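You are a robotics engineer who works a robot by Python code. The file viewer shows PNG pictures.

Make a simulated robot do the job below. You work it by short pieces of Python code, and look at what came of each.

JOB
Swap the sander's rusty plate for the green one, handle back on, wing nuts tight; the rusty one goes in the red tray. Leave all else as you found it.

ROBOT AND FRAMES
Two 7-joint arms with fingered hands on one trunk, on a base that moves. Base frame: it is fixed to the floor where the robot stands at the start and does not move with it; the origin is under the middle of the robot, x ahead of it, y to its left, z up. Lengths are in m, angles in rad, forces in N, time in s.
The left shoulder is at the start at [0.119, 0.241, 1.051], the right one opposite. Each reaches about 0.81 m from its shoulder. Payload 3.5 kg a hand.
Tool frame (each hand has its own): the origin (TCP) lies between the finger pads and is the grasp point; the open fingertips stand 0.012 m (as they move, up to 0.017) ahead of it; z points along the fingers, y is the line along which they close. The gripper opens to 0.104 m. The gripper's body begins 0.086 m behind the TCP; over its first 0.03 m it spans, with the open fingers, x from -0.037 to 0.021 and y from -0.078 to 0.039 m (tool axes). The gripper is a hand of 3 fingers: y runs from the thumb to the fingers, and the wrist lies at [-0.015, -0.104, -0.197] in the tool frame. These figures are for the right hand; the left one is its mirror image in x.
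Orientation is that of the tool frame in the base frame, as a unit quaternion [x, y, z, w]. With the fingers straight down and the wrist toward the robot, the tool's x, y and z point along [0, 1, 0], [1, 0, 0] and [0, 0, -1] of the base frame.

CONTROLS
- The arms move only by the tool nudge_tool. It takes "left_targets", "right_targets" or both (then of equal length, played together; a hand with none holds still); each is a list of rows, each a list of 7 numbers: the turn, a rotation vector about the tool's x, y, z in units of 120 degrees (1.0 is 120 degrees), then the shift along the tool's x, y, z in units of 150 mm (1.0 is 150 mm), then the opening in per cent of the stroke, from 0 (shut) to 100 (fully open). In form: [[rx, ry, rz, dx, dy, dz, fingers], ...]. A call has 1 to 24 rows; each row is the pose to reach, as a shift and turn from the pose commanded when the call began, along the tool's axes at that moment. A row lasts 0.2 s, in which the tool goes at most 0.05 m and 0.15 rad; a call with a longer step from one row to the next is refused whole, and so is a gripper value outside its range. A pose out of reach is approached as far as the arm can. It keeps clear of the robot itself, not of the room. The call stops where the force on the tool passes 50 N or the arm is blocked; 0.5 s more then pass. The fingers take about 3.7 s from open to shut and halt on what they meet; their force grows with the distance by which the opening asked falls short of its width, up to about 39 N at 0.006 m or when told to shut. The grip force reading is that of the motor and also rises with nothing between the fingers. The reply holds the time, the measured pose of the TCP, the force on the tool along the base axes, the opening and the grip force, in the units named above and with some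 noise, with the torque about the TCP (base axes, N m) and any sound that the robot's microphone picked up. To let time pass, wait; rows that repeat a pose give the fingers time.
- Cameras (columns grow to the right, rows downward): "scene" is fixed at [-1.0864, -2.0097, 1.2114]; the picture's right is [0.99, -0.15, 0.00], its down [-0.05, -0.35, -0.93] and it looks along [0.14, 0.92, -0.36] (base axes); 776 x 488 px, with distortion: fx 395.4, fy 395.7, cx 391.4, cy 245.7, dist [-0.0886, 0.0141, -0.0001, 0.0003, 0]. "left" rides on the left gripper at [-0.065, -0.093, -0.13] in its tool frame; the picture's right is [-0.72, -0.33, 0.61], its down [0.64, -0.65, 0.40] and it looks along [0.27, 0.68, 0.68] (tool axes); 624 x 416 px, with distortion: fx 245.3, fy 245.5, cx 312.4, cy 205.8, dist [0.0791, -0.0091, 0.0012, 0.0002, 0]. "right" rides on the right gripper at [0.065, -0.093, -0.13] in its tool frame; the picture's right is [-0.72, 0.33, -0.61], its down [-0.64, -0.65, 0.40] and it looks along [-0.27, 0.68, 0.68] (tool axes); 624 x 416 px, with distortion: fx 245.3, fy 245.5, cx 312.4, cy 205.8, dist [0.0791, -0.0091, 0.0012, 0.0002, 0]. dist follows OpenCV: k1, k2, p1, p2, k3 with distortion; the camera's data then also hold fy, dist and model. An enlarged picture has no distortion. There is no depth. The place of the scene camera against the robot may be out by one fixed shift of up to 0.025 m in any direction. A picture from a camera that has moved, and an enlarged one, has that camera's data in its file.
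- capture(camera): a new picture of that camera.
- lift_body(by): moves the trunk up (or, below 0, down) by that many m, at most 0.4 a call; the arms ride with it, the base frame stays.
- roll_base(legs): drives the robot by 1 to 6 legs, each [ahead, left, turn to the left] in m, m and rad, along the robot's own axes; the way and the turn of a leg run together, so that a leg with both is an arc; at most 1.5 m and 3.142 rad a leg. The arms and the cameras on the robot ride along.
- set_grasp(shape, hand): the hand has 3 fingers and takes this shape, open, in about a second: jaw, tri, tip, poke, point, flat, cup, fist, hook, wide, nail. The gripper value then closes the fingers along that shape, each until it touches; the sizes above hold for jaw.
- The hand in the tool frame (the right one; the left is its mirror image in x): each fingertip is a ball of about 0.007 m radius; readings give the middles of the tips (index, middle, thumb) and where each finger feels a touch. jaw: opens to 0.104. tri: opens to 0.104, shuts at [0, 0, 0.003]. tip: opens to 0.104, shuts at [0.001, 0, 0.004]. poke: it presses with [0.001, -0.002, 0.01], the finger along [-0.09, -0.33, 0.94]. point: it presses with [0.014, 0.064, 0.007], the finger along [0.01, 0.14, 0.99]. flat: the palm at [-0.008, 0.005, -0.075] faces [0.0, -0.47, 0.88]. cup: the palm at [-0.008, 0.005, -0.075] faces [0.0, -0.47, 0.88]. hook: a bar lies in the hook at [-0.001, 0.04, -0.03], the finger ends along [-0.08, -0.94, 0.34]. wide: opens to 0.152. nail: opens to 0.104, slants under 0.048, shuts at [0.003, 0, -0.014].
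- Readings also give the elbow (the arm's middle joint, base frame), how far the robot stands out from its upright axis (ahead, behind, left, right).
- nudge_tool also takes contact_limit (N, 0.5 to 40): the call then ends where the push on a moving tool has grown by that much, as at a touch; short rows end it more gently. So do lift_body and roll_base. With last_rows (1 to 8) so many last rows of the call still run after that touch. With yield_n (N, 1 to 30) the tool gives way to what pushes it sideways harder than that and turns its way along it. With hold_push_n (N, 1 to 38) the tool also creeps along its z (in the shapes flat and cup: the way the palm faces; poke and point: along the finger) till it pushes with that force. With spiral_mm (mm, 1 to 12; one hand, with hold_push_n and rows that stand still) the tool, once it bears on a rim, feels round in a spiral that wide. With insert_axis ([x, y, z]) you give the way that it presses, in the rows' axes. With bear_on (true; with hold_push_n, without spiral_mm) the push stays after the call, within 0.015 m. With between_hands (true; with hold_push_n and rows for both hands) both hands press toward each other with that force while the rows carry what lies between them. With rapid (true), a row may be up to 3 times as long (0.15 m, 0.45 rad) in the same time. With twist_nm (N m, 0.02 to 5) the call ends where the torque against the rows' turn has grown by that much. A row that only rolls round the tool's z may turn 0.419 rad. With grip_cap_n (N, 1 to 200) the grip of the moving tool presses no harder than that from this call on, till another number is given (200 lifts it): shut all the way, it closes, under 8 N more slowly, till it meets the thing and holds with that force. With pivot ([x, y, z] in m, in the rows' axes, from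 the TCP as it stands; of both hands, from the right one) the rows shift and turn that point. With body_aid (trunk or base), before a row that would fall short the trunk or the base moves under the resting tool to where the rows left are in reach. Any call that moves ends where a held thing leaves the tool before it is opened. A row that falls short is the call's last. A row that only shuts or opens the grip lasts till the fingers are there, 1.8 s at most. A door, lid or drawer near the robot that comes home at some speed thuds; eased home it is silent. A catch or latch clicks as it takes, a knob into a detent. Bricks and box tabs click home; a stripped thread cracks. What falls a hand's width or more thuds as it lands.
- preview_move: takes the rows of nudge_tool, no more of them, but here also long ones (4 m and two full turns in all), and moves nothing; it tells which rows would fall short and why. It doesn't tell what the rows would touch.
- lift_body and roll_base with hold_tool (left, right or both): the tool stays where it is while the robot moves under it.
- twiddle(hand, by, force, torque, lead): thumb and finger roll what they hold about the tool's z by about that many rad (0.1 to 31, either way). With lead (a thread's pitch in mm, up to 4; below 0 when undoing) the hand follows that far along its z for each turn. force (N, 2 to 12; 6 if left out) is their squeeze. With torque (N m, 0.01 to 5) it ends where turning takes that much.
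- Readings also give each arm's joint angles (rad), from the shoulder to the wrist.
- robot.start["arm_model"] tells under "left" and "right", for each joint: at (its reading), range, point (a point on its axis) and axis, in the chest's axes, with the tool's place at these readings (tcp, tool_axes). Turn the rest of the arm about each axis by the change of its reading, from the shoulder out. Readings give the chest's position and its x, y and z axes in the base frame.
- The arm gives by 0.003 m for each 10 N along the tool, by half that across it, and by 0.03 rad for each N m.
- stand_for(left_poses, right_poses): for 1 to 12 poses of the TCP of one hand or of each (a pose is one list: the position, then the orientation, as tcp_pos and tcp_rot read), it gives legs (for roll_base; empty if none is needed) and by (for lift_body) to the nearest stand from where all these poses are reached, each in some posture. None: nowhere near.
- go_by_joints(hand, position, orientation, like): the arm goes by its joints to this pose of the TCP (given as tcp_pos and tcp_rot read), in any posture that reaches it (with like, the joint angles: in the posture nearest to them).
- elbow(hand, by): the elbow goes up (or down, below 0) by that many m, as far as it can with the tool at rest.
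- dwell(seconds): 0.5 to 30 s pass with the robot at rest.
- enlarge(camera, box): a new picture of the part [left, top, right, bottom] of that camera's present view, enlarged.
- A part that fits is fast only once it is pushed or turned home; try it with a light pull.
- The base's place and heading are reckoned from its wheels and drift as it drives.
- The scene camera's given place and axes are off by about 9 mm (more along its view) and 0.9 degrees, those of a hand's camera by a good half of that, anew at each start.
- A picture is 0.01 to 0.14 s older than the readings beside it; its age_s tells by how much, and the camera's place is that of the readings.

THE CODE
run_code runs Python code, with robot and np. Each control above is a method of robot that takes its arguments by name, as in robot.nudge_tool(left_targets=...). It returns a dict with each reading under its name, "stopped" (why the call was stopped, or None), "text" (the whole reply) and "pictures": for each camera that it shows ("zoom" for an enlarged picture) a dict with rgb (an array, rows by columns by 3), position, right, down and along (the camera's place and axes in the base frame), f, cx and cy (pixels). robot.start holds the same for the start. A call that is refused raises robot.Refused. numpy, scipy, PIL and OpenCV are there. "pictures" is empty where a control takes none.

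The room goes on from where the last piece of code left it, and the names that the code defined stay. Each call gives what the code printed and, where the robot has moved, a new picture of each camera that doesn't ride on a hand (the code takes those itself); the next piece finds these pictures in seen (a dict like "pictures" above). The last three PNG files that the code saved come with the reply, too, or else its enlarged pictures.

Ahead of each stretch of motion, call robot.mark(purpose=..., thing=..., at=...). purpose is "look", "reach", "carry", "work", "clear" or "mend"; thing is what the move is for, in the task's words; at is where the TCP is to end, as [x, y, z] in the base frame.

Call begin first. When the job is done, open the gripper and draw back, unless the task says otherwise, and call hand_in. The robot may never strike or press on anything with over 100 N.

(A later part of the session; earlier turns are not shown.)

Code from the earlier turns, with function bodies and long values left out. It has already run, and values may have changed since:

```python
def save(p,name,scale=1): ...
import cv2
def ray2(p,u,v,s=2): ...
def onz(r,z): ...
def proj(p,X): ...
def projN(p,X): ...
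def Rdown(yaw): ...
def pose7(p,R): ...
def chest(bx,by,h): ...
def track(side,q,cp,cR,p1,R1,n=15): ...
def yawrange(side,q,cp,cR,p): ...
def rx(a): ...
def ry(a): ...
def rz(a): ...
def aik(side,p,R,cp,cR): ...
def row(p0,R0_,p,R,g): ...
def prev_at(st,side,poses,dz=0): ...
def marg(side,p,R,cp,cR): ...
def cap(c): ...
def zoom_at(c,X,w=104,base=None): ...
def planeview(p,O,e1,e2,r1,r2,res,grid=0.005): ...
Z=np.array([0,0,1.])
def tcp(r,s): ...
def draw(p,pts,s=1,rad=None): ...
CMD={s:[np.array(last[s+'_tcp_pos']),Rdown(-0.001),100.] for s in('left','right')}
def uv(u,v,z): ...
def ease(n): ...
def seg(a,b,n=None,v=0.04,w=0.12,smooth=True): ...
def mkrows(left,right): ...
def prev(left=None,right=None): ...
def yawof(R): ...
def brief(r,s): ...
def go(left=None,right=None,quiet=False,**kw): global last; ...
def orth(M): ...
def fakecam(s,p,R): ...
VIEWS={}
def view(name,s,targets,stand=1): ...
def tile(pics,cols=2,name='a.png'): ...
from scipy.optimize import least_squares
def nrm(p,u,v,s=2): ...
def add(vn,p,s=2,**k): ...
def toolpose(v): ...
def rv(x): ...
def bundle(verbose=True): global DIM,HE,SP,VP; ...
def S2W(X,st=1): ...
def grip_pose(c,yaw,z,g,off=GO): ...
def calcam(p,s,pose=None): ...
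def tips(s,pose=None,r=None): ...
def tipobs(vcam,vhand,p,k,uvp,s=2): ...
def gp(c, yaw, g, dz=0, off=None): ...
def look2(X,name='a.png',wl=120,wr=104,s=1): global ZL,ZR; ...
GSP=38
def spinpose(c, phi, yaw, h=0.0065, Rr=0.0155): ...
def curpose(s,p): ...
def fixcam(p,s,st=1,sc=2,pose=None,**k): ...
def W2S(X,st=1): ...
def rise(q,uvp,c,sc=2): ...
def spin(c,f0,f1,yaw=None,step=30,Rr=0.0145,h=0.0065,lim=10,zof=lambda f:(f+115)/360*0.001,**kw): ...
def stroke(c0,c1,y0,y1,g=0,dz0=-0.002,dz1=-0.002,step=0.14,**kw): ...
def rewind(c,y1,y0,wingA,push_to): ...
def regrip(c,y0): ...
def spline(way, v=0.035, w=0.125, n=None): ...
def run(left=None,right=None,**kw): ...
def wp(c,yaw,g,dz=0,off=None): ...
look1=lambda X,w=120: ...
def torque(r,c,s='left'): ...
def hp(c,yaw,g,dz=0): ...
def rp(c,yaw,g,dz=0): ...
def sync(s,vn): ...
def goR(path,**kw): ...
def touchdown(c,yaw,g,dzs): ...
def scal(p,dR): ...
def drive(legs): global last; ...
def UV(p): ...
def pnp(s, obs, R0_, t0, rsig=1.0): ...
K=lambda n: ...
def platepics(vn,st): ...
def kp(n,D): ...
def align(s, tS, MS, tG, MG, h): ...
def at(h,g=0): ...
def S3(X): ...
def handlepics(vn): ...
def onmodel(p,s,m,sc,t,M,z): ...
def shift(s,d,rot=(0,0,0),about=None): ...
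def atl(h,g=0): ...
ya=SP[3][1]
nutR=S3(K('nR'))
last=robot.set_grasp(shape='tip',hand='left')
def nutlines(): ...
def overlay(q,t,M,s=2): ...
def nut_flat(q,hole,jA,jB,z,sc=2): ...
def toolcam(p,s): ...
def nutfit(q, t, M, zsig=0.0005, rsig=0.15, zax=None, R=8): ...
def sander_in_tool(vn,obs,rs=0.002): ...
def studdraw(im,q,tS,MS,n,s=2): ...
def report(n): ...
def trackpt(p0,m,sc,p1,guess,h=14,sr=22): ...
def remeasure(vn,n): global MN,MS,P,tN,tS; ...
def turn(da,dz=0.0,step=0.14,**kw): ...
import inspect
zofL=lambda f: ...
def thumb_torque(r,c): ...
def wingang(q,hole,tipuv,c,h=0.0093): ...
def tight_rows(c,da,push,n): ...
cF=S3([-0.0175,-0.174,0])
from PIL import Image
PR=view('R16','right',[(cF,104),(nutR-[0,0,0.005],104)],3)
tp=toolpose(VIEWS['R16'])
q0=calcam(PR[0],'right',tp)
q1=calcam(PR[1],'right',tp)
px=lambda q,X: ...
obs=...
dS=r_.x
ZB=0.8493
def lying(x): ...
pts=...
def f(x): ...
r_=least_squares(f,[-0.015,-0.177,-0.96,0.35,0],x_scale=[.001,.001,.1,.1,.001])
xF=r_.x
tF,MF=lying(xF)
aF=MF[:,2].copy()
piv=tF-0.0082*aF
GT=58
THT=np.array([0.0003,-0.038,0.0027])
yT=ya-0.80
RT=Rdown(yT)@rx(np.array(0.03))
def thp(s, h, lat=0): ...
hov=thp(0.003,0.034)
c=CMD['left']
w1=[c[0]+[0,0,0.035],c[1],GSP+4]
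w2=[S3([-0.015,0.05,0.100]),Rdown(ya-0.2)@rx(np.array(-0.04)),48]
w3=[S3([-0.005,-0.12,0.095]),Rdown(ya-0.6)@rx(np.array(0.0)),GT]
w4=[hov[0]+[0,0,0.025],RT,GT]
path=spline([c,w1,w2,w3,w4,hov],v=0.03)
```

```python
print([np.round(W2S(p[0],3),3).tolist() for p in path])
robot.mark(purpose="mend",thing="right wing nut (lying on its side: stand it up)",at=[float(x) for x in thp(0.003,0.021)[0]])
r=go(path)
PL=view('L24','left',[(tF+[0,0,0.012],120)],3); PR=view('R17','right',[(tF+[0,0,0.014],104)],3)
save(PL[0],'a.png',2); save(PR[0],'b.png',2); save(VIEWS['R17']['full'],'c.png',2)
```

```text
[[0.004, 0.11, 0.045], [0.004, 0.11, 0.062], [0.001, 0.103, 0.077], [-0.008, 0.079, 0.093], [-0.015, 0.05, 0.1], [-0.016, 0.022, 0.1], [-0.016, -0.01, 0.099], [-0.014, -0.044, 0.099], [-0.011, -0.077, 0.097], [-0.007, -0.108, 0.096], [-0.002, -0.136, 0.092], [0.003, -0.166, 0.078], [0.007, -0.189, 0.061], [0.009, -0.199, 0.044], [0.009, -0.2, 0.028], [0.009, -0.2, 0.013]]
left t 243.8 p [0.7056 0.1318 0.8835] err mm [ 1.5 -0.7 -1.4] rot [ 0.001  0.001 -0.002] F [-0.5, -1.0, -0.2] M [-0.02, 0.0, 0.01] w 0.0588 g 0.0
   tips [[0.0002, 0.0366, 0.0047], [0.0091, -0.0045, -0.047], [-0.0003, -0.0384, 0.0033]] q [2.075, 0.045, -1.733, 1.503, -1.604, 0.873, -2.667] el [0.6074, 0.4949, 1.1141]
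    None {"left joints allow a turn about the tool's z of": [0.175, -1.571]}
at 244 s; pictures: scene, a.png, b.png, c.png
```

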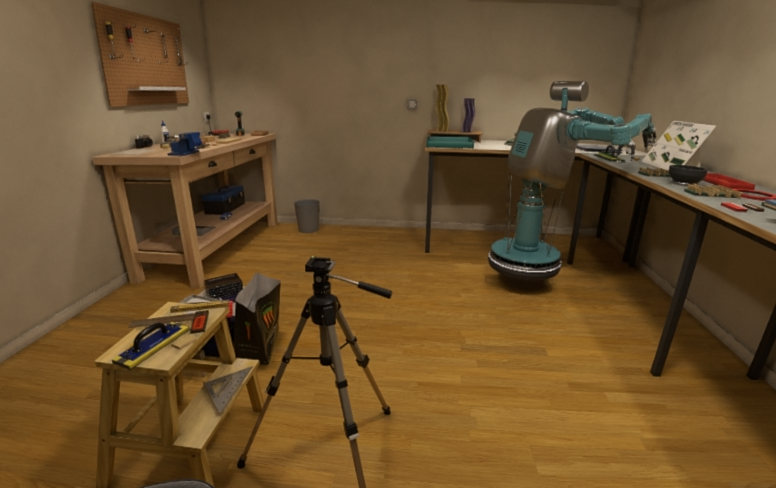

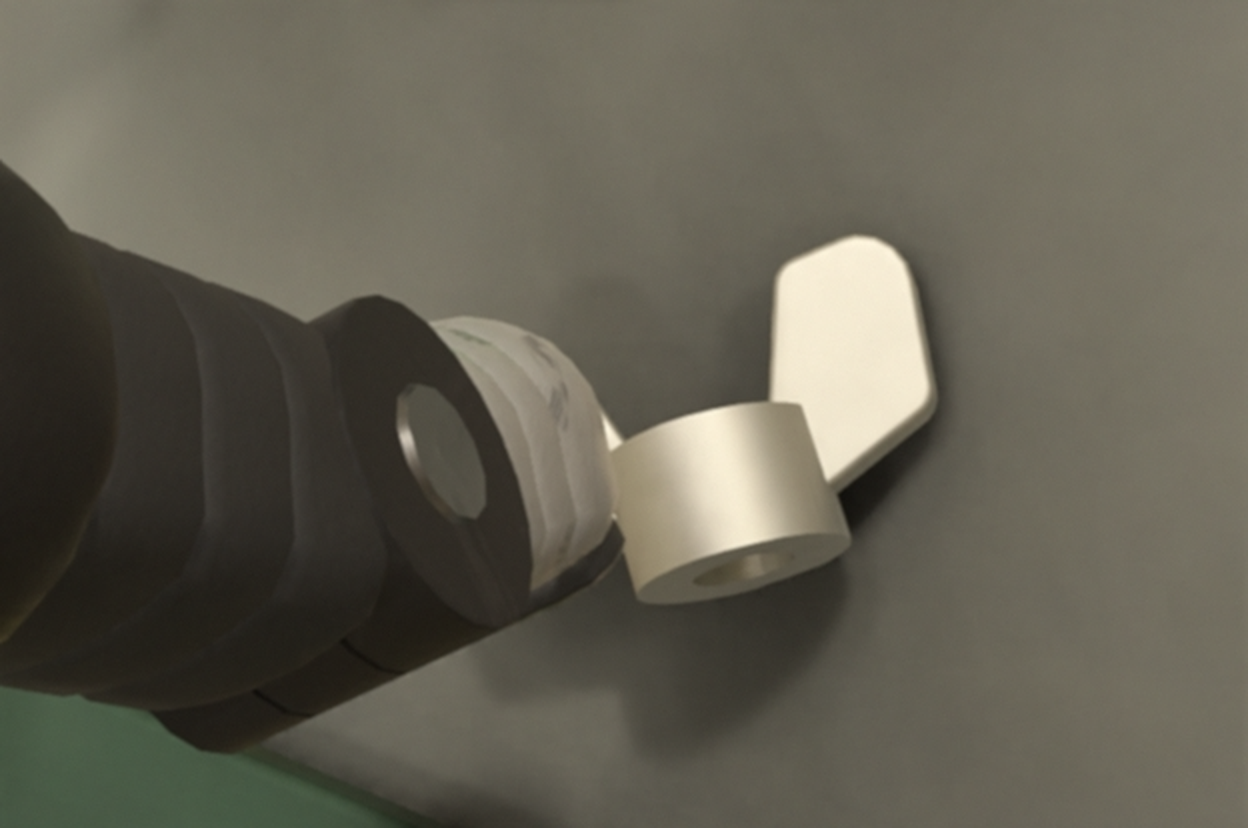

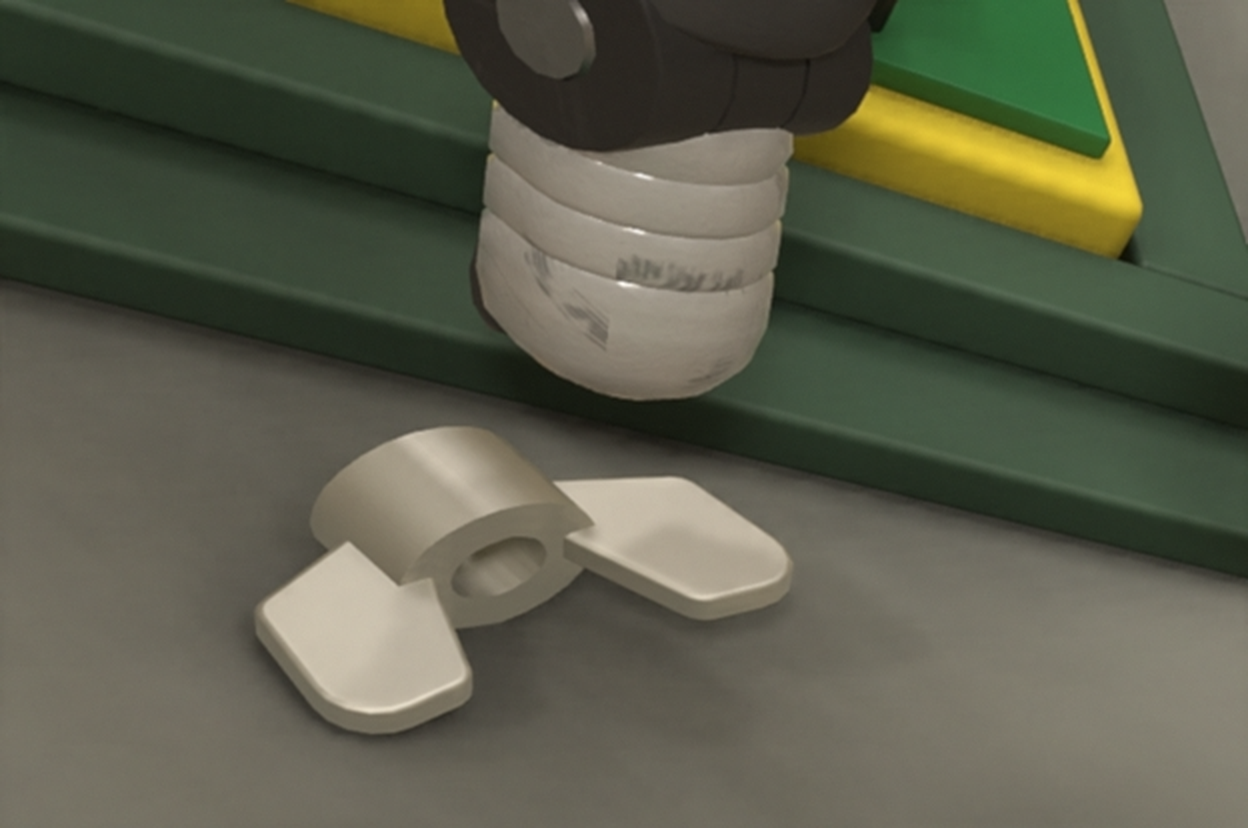

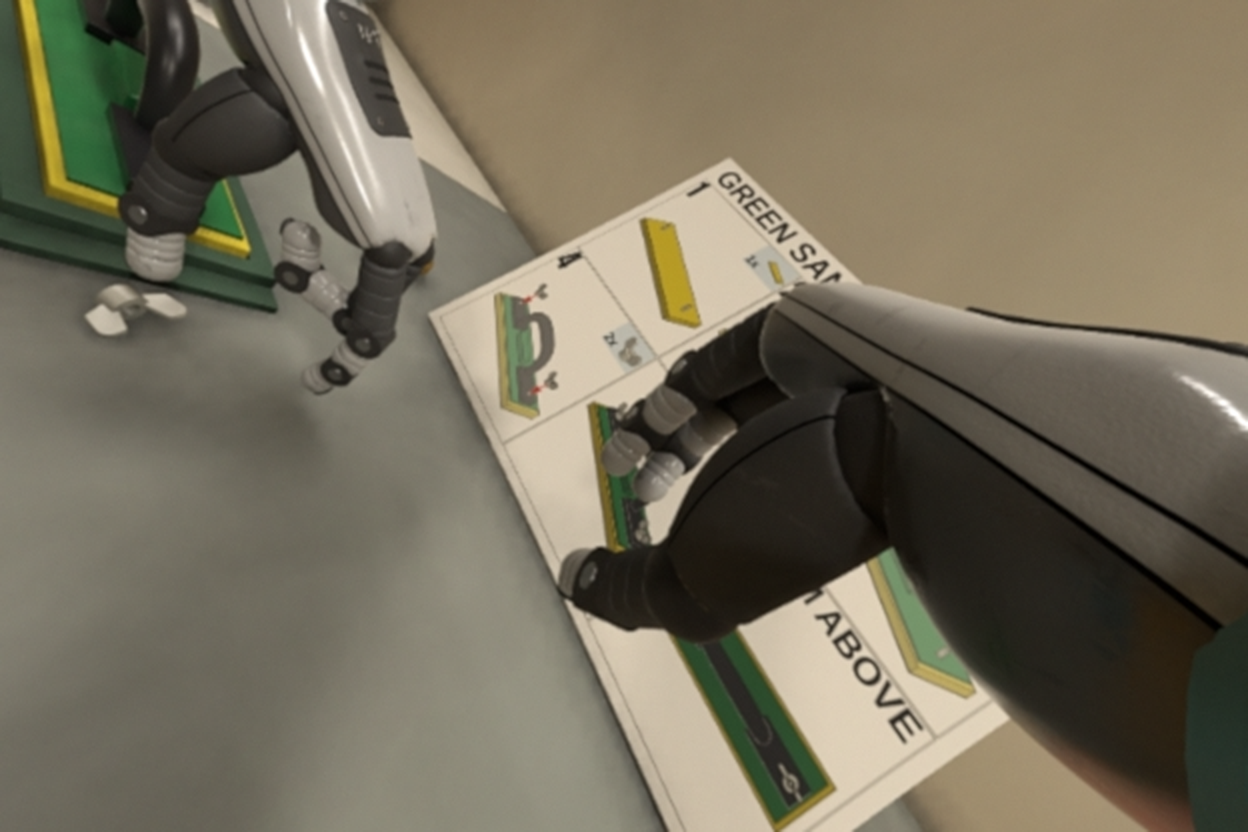

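```python
def ball(im,q,c,rad=0.007,s=2,col=(0,255,0)):
    d=c-q['position']; d/=np.linalg.norm(d); e1=np.cross(d,Z); e1/=np.linalg.norm(e1); e2=np.cross(d,e1); t=np.linspace(0,6.29,50)
    L=c+rad*(np.outer(np.cos(t),e1)+np.outer(np.sin(t),e2)); u,v=projN(q,L)
    cv2.polylines(im,[np.round(np.c_[(u+0.5)*s-0.5,(v+0.5)*s-0.5]).astype(np.int32)],False,col,1)
    for X in(c,c-rad*Z): cv2.circle(im,tuple(int(k) for k in (proj(q,X)+0.5)*s-0.5),3,col,-1)
    return im
tpl=toolpose(VIEWS['L24']); ql=calcam(PL[0],'left',tpl); qr=calcam(PR[0],'right',toolpose(VIEWS['R17'])); qr['position']=qr['position']-dS
th=tpl[0]+tpl[1]@np.array(last['left_fingertips'][2])
Image.fromarray(ball(overlay(ql,tF,MF),ql,th)).save('a.png'); Image.fromarray(ball(overlay(qr,tF,MF),qr,th)).save('b.png')
bF=np.cross(Z,aF); rel=lambda X: np.round(np.array([(X-piv)@aF,(X-piv)@bF,(X-piv)[2]])*1000,2)
print(rel(th))
```

```text
[ 3.81  1.05 32.61]
at 244 s; pictures: a.png, b.png
```

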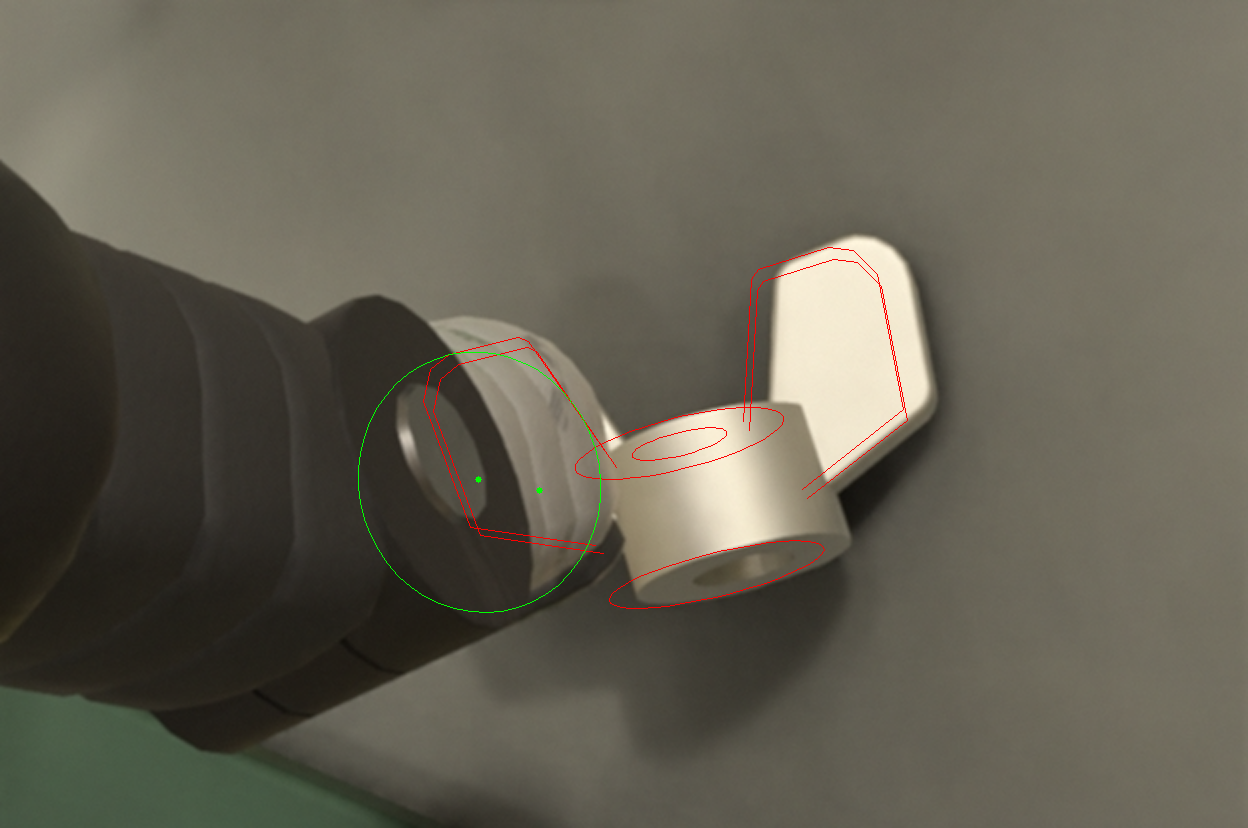

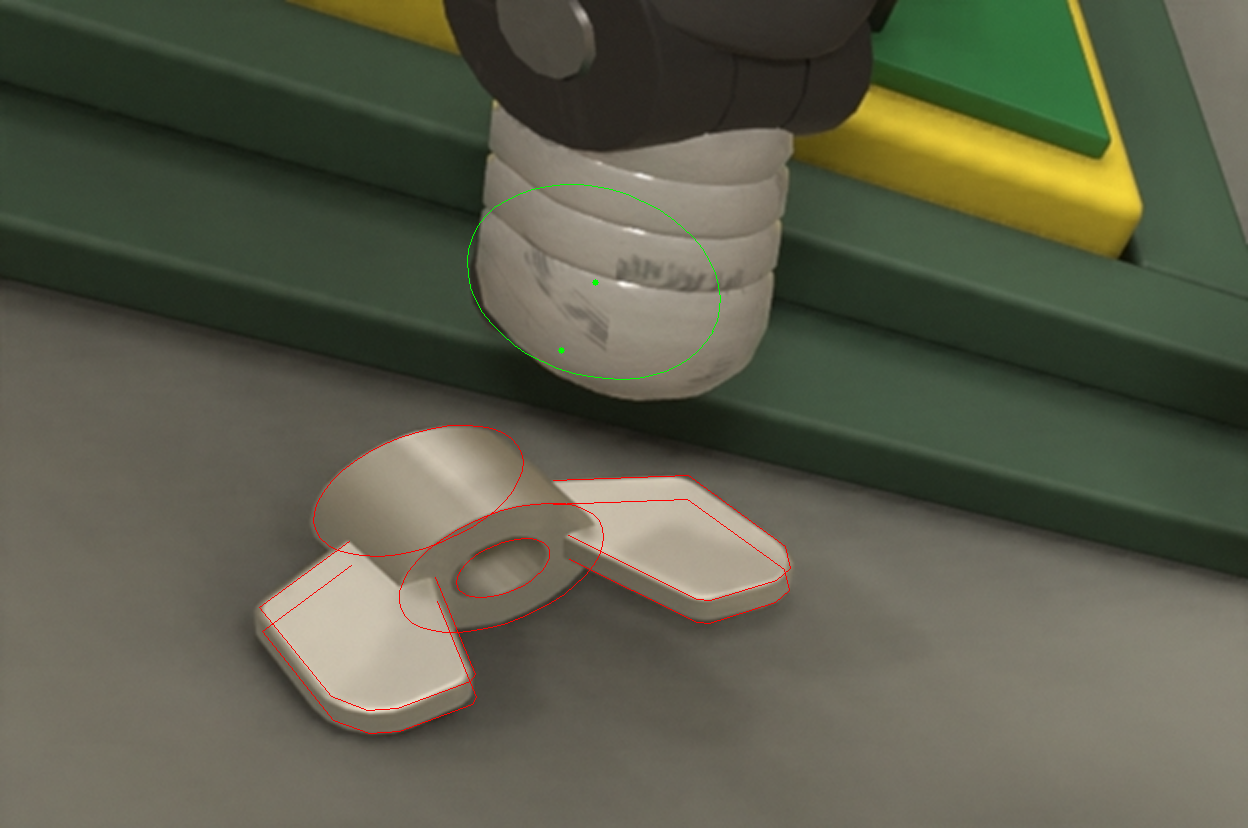

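```python
def dmove(d,n=2,**kw):
    p,R,g=CMD['left']; D=d[0]*aF+d[1]*bF+d[2]*Z
    return go([[p+D*i/n,R,g] for i in range(1,n+1)],**kw)
def fitshift(q,t,M,pts,zfix=True):
    f=lambda x: np.concatenate([px(q,t+[x[0],x[1],0]+M@np.array(X))-m for X,m in pts])
    r_=least_squares(f,[0,0],x_scale=0.001); return np.r_[r_.x,0]
REFL=(PL[0],(937,398)); 
def both(k):
    global PL,PR,ql,qr,th
    PL=view('L%d'%k,'left',[(tF+[0,0,0.006]-0.006*aF,120)],3); PR=view('Rx%d'%k,'right',[(tF+[0,0,0.008]-0.006*aF,104)],3)
    tpl=toolpose(VIEWS['L%d'%k]); ql=calcam(PL[0],'left',tpl); qr=calcam(PR[0],'right',toolpose(VIEWS['Rx%d'%k])); qr['position']=qr['position']-dS
    ql['position']=ql['position']-dL; th=tpl[0]+tpl[1]@np.array(last['left_fingertips'][2])-dL
    Image.fromarray(ball(overlay(ql,tF,MF),ql,th)).save('a.png'); Image.fromarray(ball(overlay(qr,tF,MF),qr,th)).save('b.png'); print('thumb',rel(th),last.get('left_touch'))
dL=fitshift(ql,tF,MF,[((0,0,-0.0082),(744,568)),((-0.0015,-0.0146,-0.0019),(930,400)),((-0.0015,-0.0081,0.0087),(780,266))]); print(dL*1000, rel(th-dL))
e=rel(th-dL)/1000
r=dmove([0.0028-e[0],-0.0005-e[1],0.0235-e[2]],n=3,contact_limit=2.5)
both(25)
```

```text
[-1.8958 -0.4411  0.    ] [ 3.9   3.   32.61]
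left t 244.9 p [0.7031 0.1327 0.8742] err mm [ 2.6  0.1 -1.5] rot [ 0.001  0.001 -0.002] F [0.3, -0.3, 0.3] M [-0.01, -0.01, -0.01] w 0.0588 g 0.0
   tips [[0.0002, 0.0366, 0.0047], [0.0091, -0.0045, -0.047], [-0.0003, -0.0384, 0.0033]] q [2.065, 0.047, -1.747, 1.52, -1.63, 0.859, -2.639] el [0.606, 0.4968, 1.1117]
    None {"left joints allow a turn about the tool's z of": [0.175, -1.571]}
thumb [ 2.39  1.11 23.2 ] None
at 245 s; pictures: scene, a.png, b.png
```

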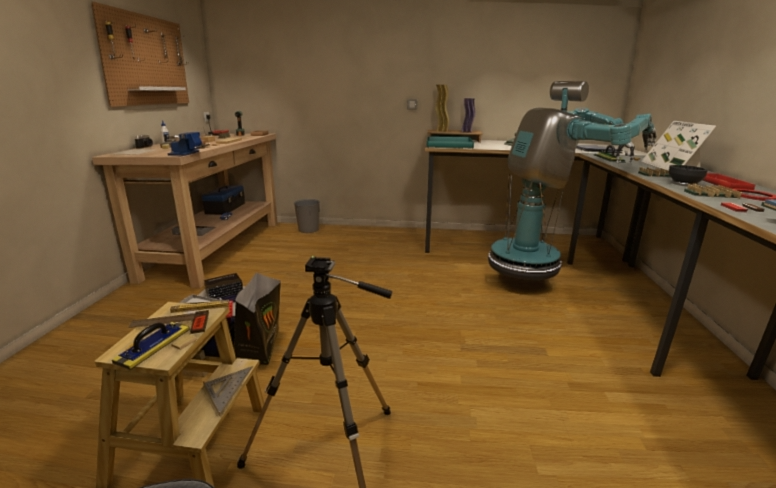

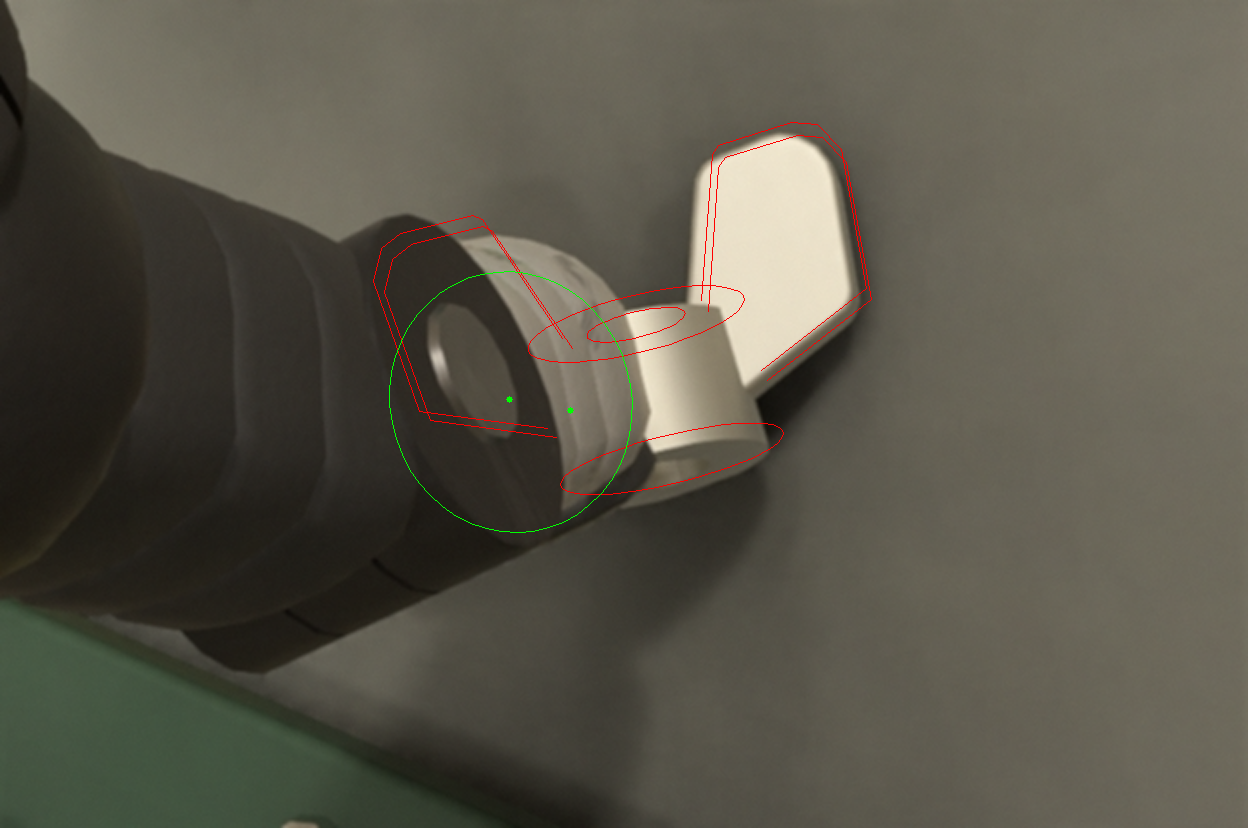

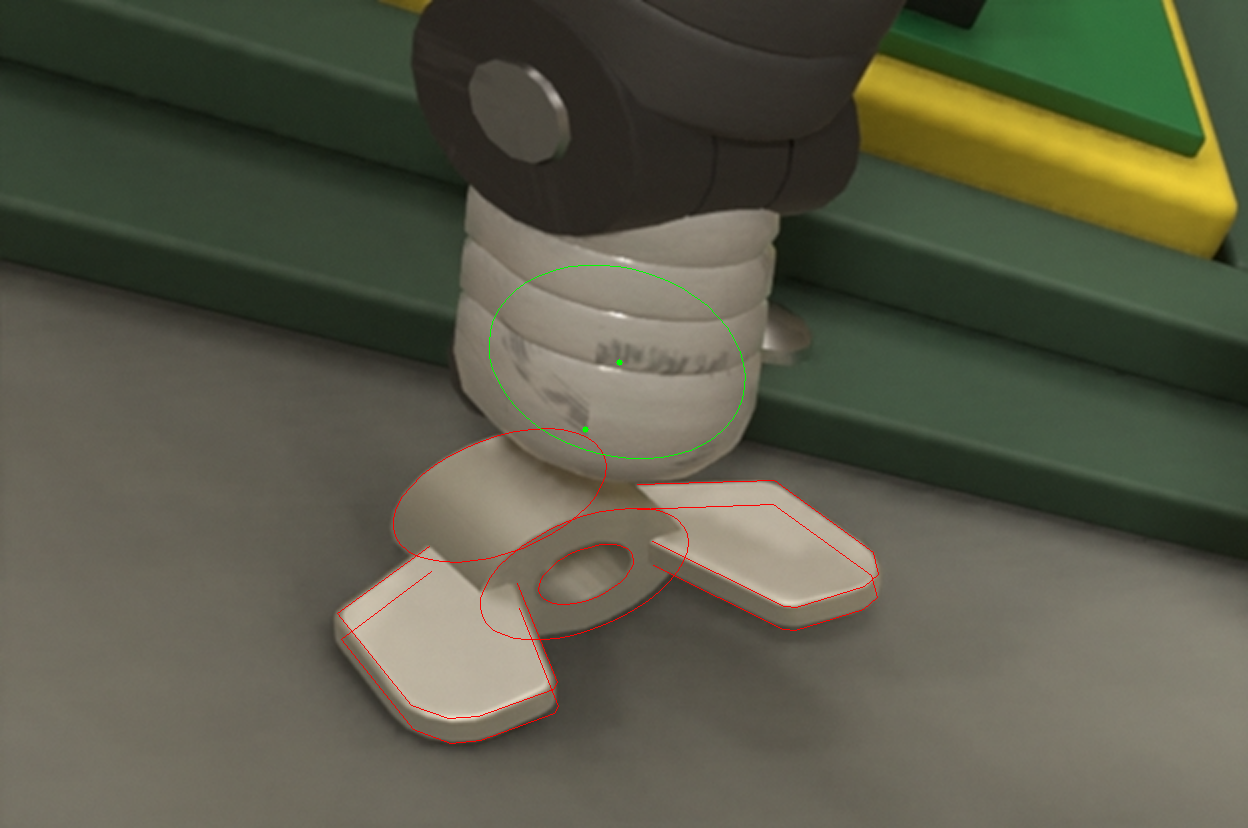

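```python
dL=dL+fitshift(ql,tF,MF,[((-0.0015,-0.0146,-0.0019),(851,306)),((-0.0015,-0.0081,0.0087),(701,163))]); print(dL*1000)
r=dmove([-0.0002,-0.0005,-0.003],n=2,contact_limit=2.5)
both(26)
```

```text
[-0.8303  0.4509  0.    ]
left t 245.6 p [0.7035 0.1332 0.8737] err mm [3.6 0.6 1. ] rot [ 0.001  0.001 -0.002] F [-0.3, 0.1, 0.4] M [0.08, 0.04, -0.02] w 0.0591 g 0.1
   tips [[0.0002, 0.0366, 0.0047], [0.0091, -0.0045, -0.047], [-0.0003, -0.0384, 0.0033]] q [2.061, 0.047, -1.751, 1.52, -1.635, 0.855, -2.637] el [0.6098, 0.4949, 1.1099]
    None {'left_touch': [None, None, [-0.0006, -0.0419, 0.0112]], "left joints allow a turn about the tool's z of": [0.175, -1.571]}
thumb [ 2.99 -0.7  21.89] [None, None, [-0.0006, -0.0419, 0.0112]]
at 246 s; pictures: scene, a.png, b.png
```

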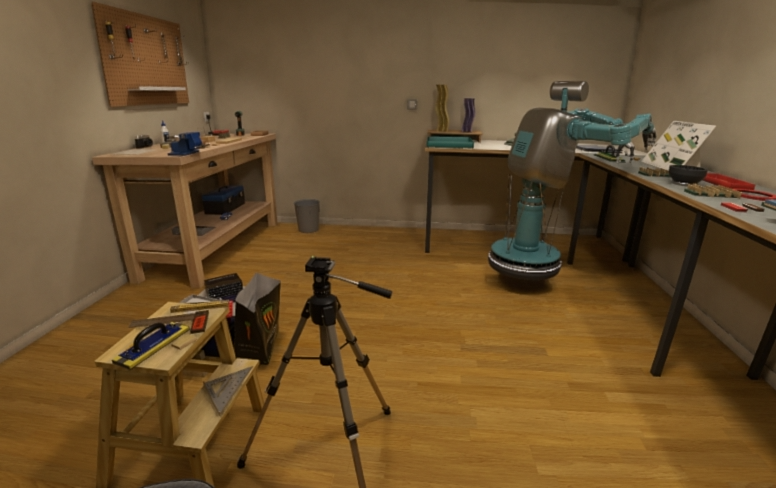

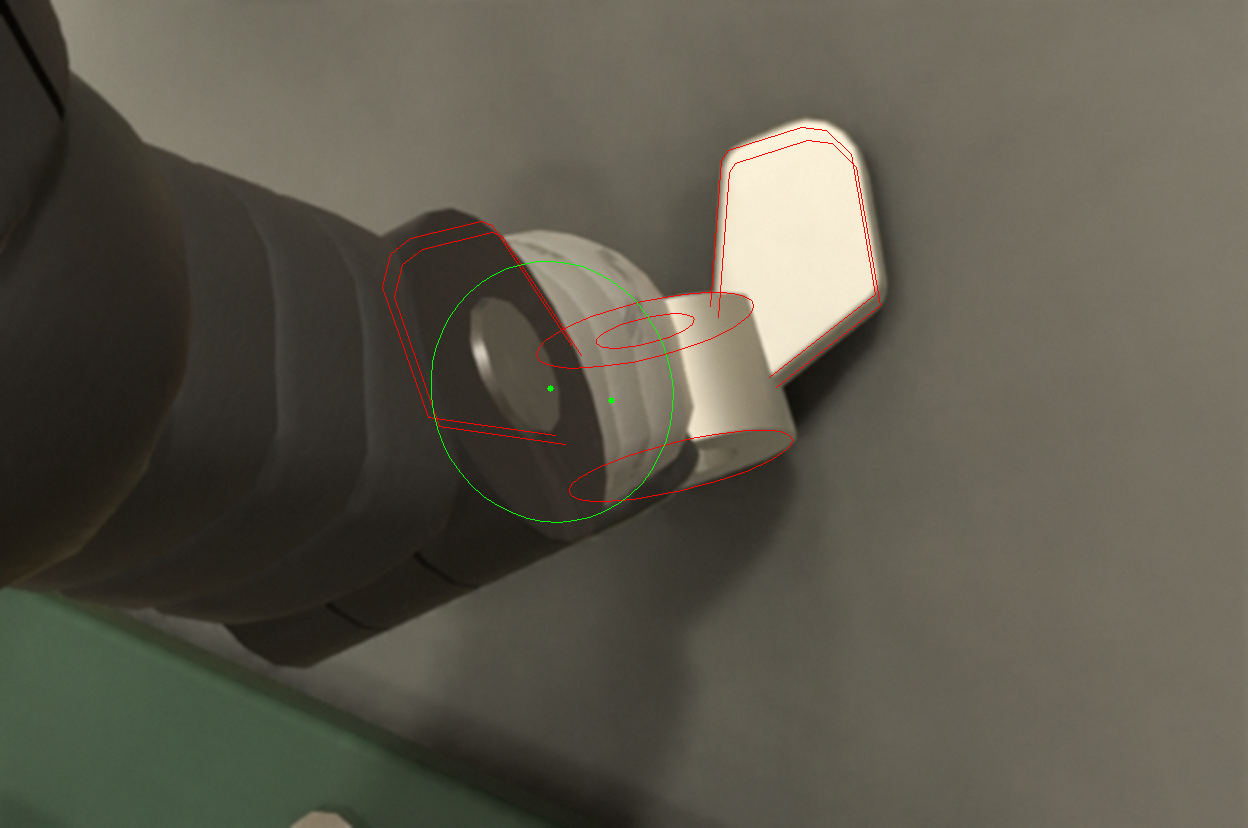

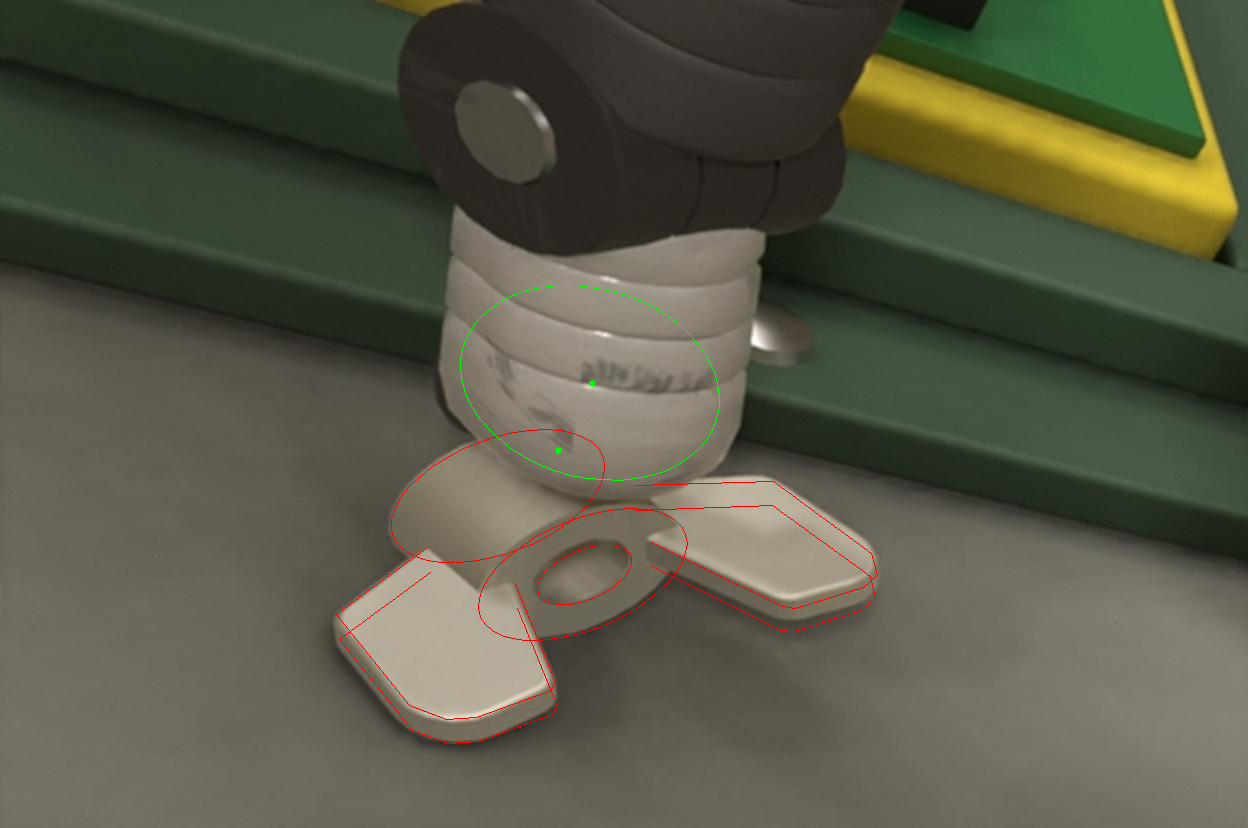

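```python
p,R,g=CMD['left']
r=go([[p+s*aF+z*Z,R,g] for s,z in((-0.0015,-0.0008),(-0.004,-0.0013),(-0.007,-0.0015))],contact_limit=5)
both(27); save(PL[0],'a.png',2); save(PR[0],'b.png',2)
```

```text
left t 246.6 p [0.7017 0.1395 0.8714] err mm [3.7 0.1 0.2] rot [ 0.001  0.001 -0.002] F [0.8, -0.3, 3.3] M [0.09, 0.03, 0.01] w 0.0626 g 0.1
   tips [[0.0002, 0.0366, 0.0047], [0.0091, -0.0045, -0.047], [0.0, -0.0381, 0.0036]] q [2.065, 0.072, -1.754, 1.555, -1.644, 0.853, -2.625] el [0.6083, 0.5037, 1.1116]
    None {'left_touch': [None, None, [-0.0009, -0.0355, 0.0095]], "left joints allow a turn about the tool's z of": [0.175, -1.571]}
thumb [-4.61 -0.31 19.6 ] [None, None, [-0.0009, -0.0355, 0.0095]]
at 247 s; pictures: scene, a.png, b.png
```

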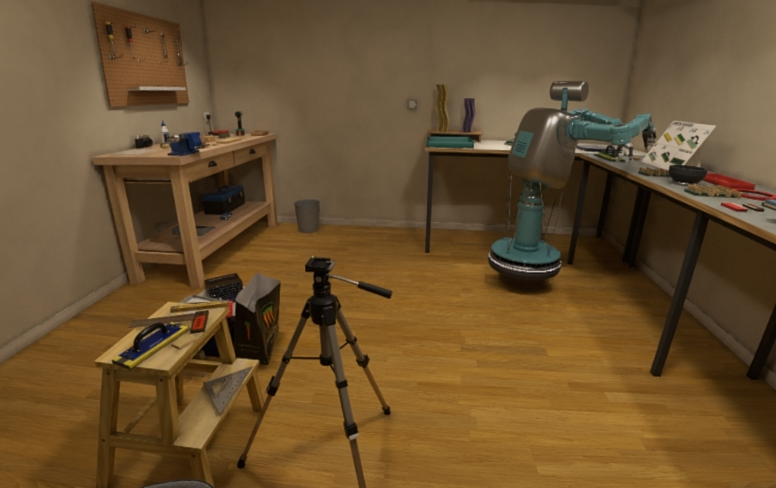

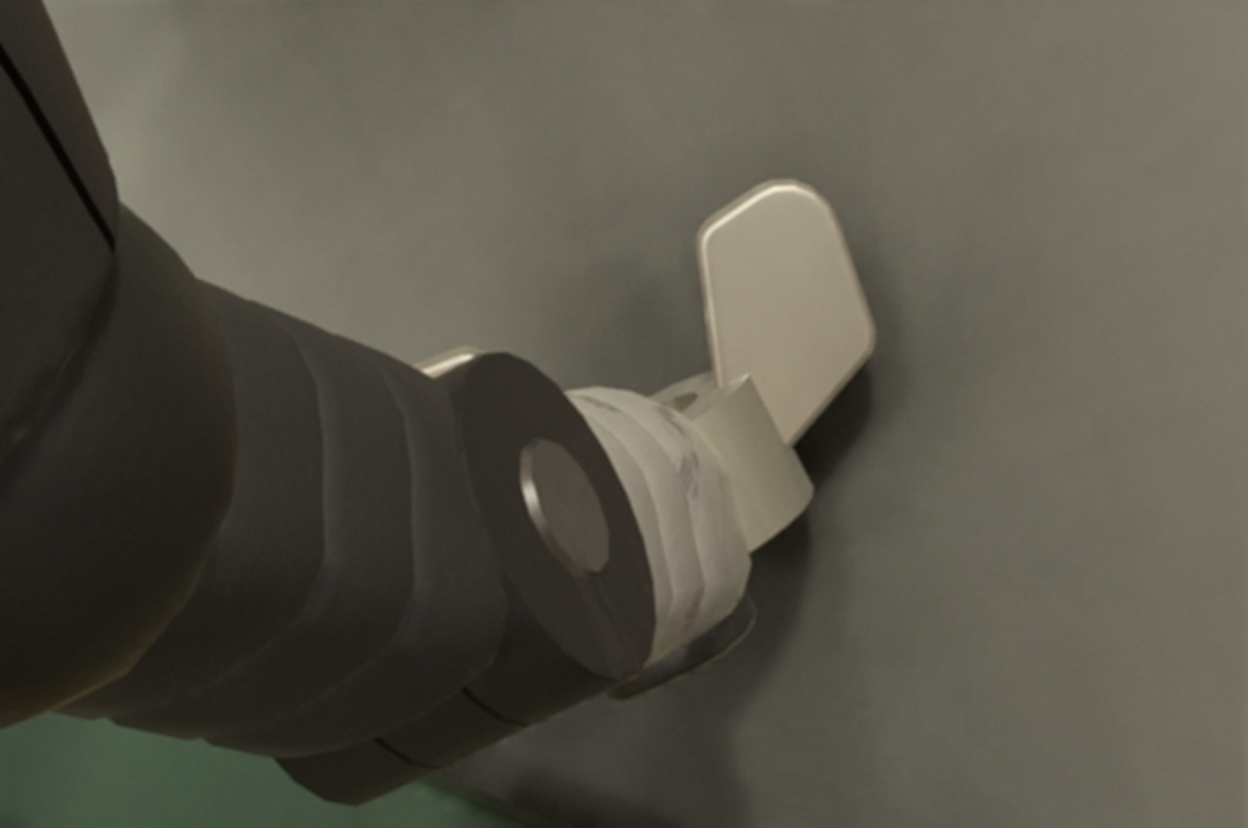

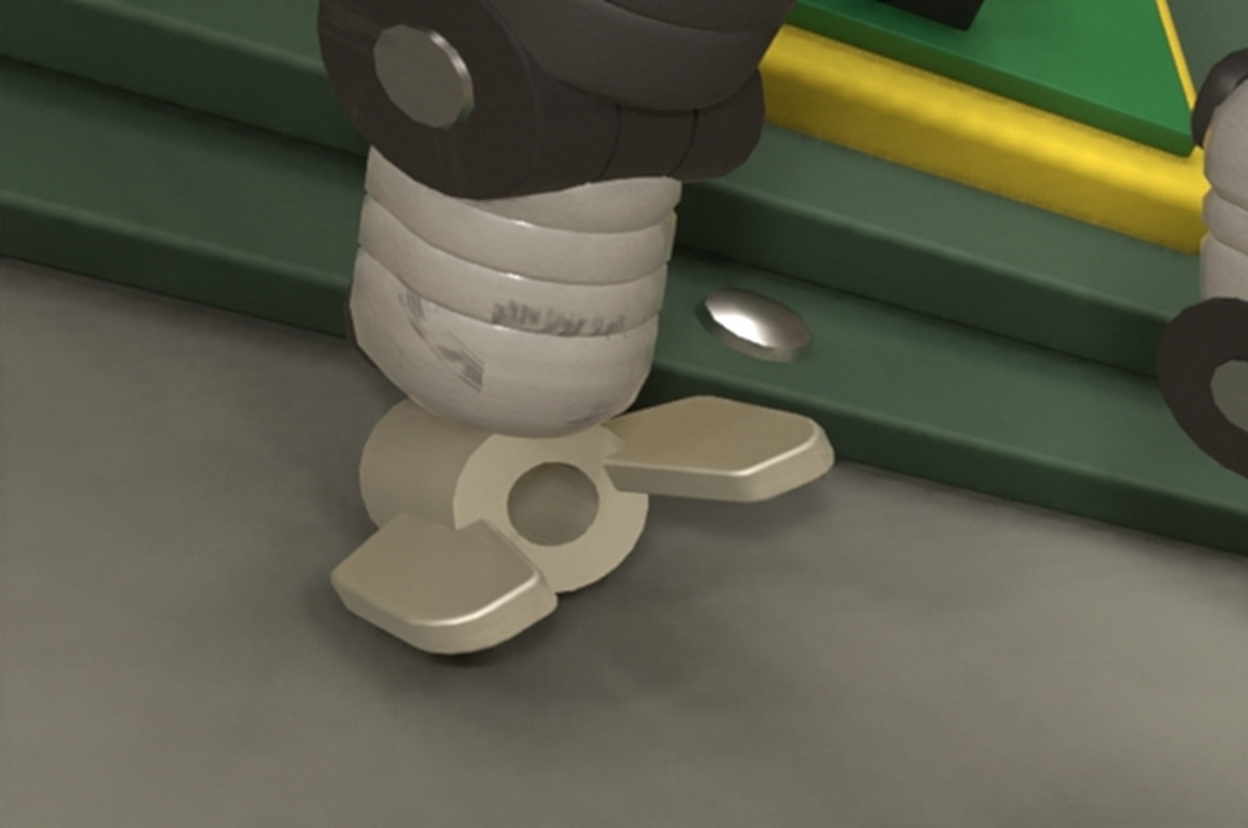

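```python
p,R,g=CMD['left']
r=go([[p+s*aF+z*Z,R,g] for s,z in((-0.003,0),(-0.006,-0.0006),(-0.0085,-0.0016),(-0.011,-0.0028),(-0.0135,-0.003))],contact_limit=5)
both(28); save(PL[0],'a.png',2); save(PR[0],'b.png',2)
```

```text
left t 248.1 p [0.6974 0.1512 0.8657] err mm [ 3.  -1.2 -2.5] rot [ 0.001  0.001 -0.002] F [-0.3, -0.3, 0.6] M [0.0, -0.02, 0.0] w 0.0595 g 0.0
   tips [[0.0002, 0.0366, 0.0047], [0.0091, -0.0045, -0.047], [-0.0006, -0.0379, 0.0032]] q [2.063, 0.113, -1.765, 1.613, -1.67, 0.843, -2.601] el [0.6104, 0.5161, 1.1085]
    None {"left joints allow a turn about the tool's z of": [0.175, -1.745]}
thumb [-16.25  -0.21  14.56] None
at 248 s; pictures: scene, a.png, b.png
```

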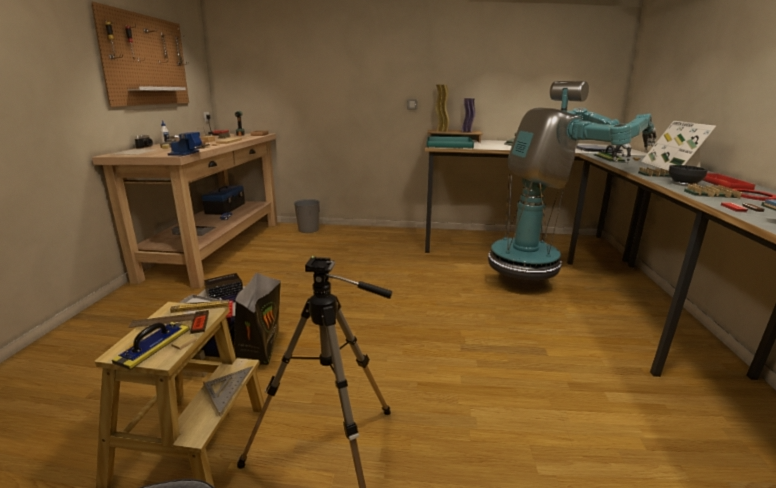

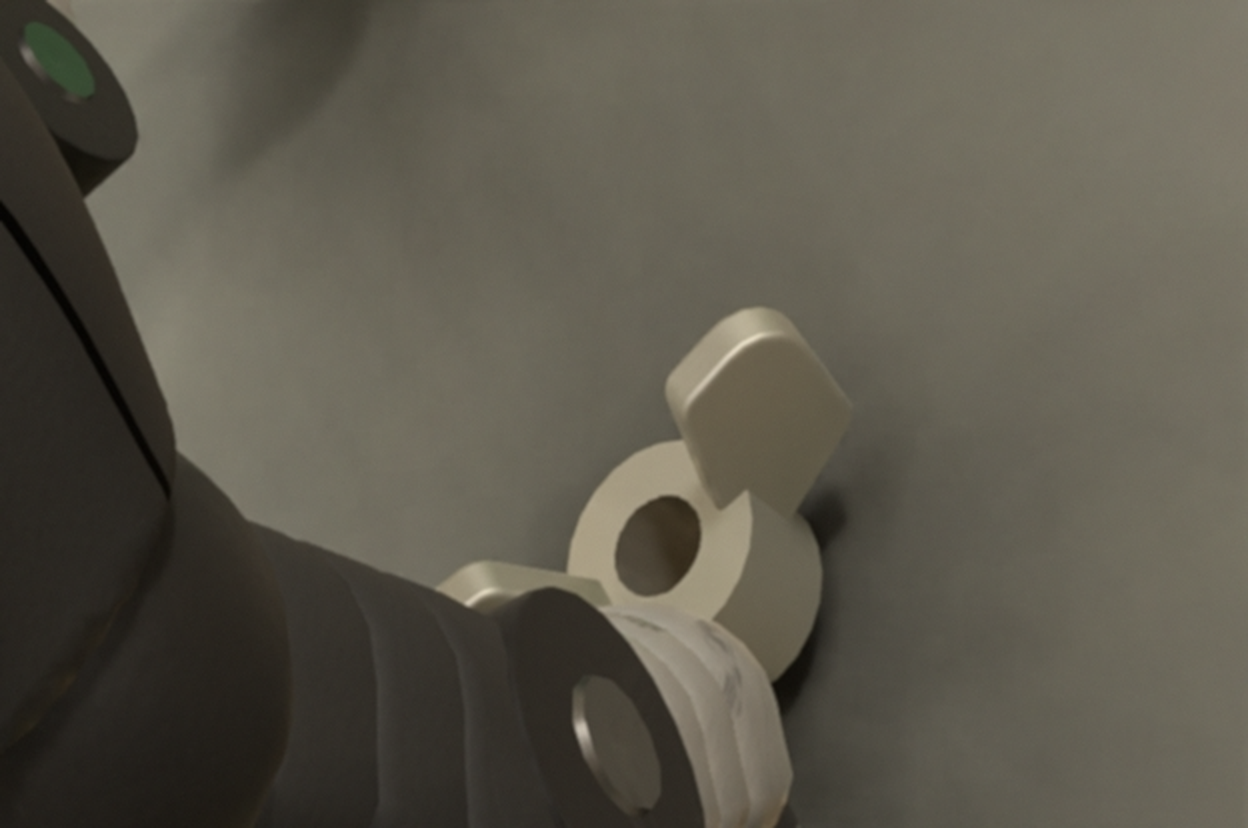

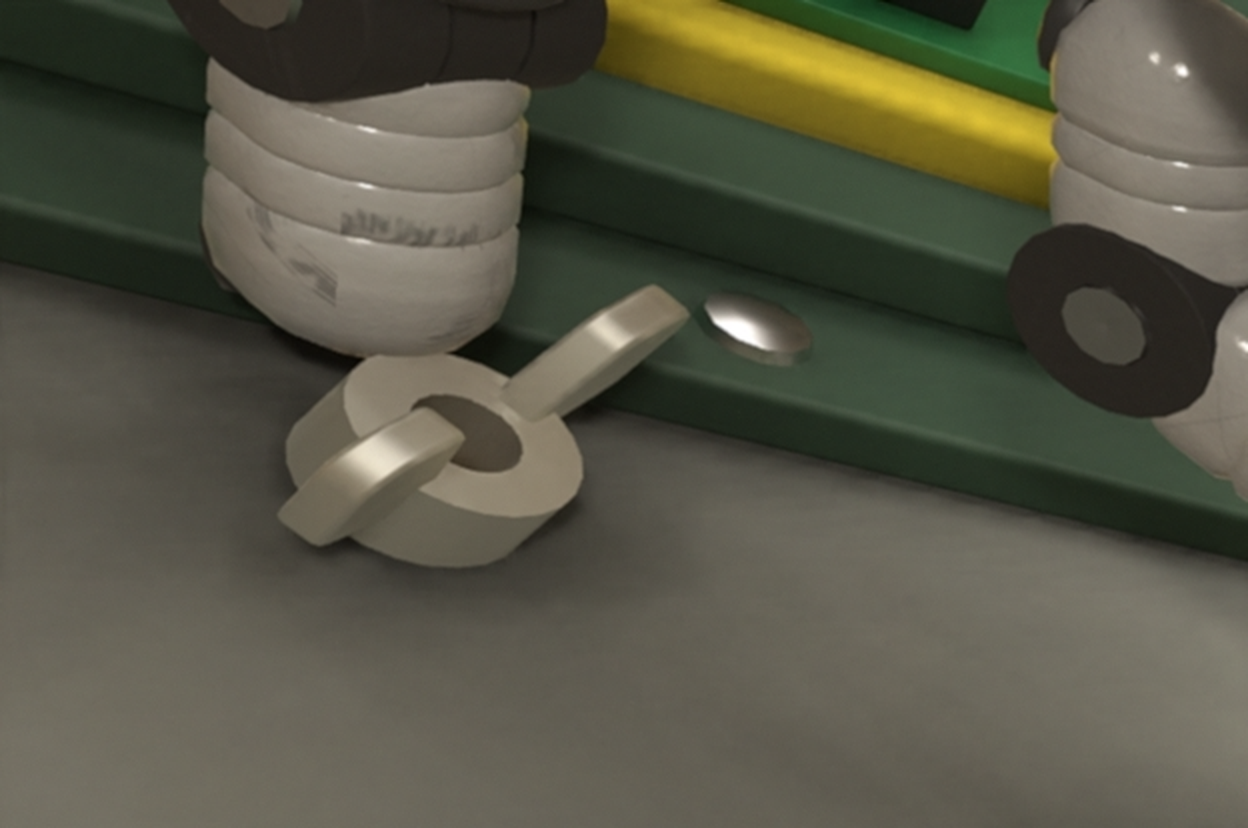

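```python
def upright(x,z=ZB+0.0082):
    y=np.array([np.cos(x[2]+ya),np.sin(x[2]+ya),0]); t=S3([x[0],x[1],0]); t[2]=z
    return t,np.c_[np.cross(y,Z),y,Z]
def fitup(q,pts,x0,z=ZB+0.0082):
    def f(x):
        t,M=upright(x,z); return np.concatenate([px(q,t+M@np.array(X))-m for X,m in pts])
    r_=least_squares(f,x0,x_scale=[.001,.001,.1]); print(r_.x,np.degrees(r_.x[2]),np.round(r_.fun,1)); return r_.x
NP=[(0,0,0),(-0.0015,-0.0046,0),(-0.0015,-0.0069,0),(-0.0015,-0.0146,-0.0019),(-0.0015,-0.0081,0.0087)]
xU=fitup(ql,list(zip(NP,[(658,546),(722,508),(749,490),(854,407),(690,405)])),[-0.022,-0.164,0.9])
tU,MU=upright(xU); print(rel(tU),rel(th))
Image.fromarray(ball(overlay(ql,tU,MU),ql,th)).save('a.png'); Image.fromarray(ball(overlay(qr,tU,MU),qr,th)).save('b.png')
```

```text
[-0.0201 -0.1682  0.936 ] 53.63117369177701 [  4.6  -9.7   2.5  -4.2   0.2 -11.8  -7.   -9.3   0.5  33.9]
[-2.46 -0.24  8.2 ] [-16.25  -0.21  14.56]
at 248 s; pictures: a.png, b.png
```

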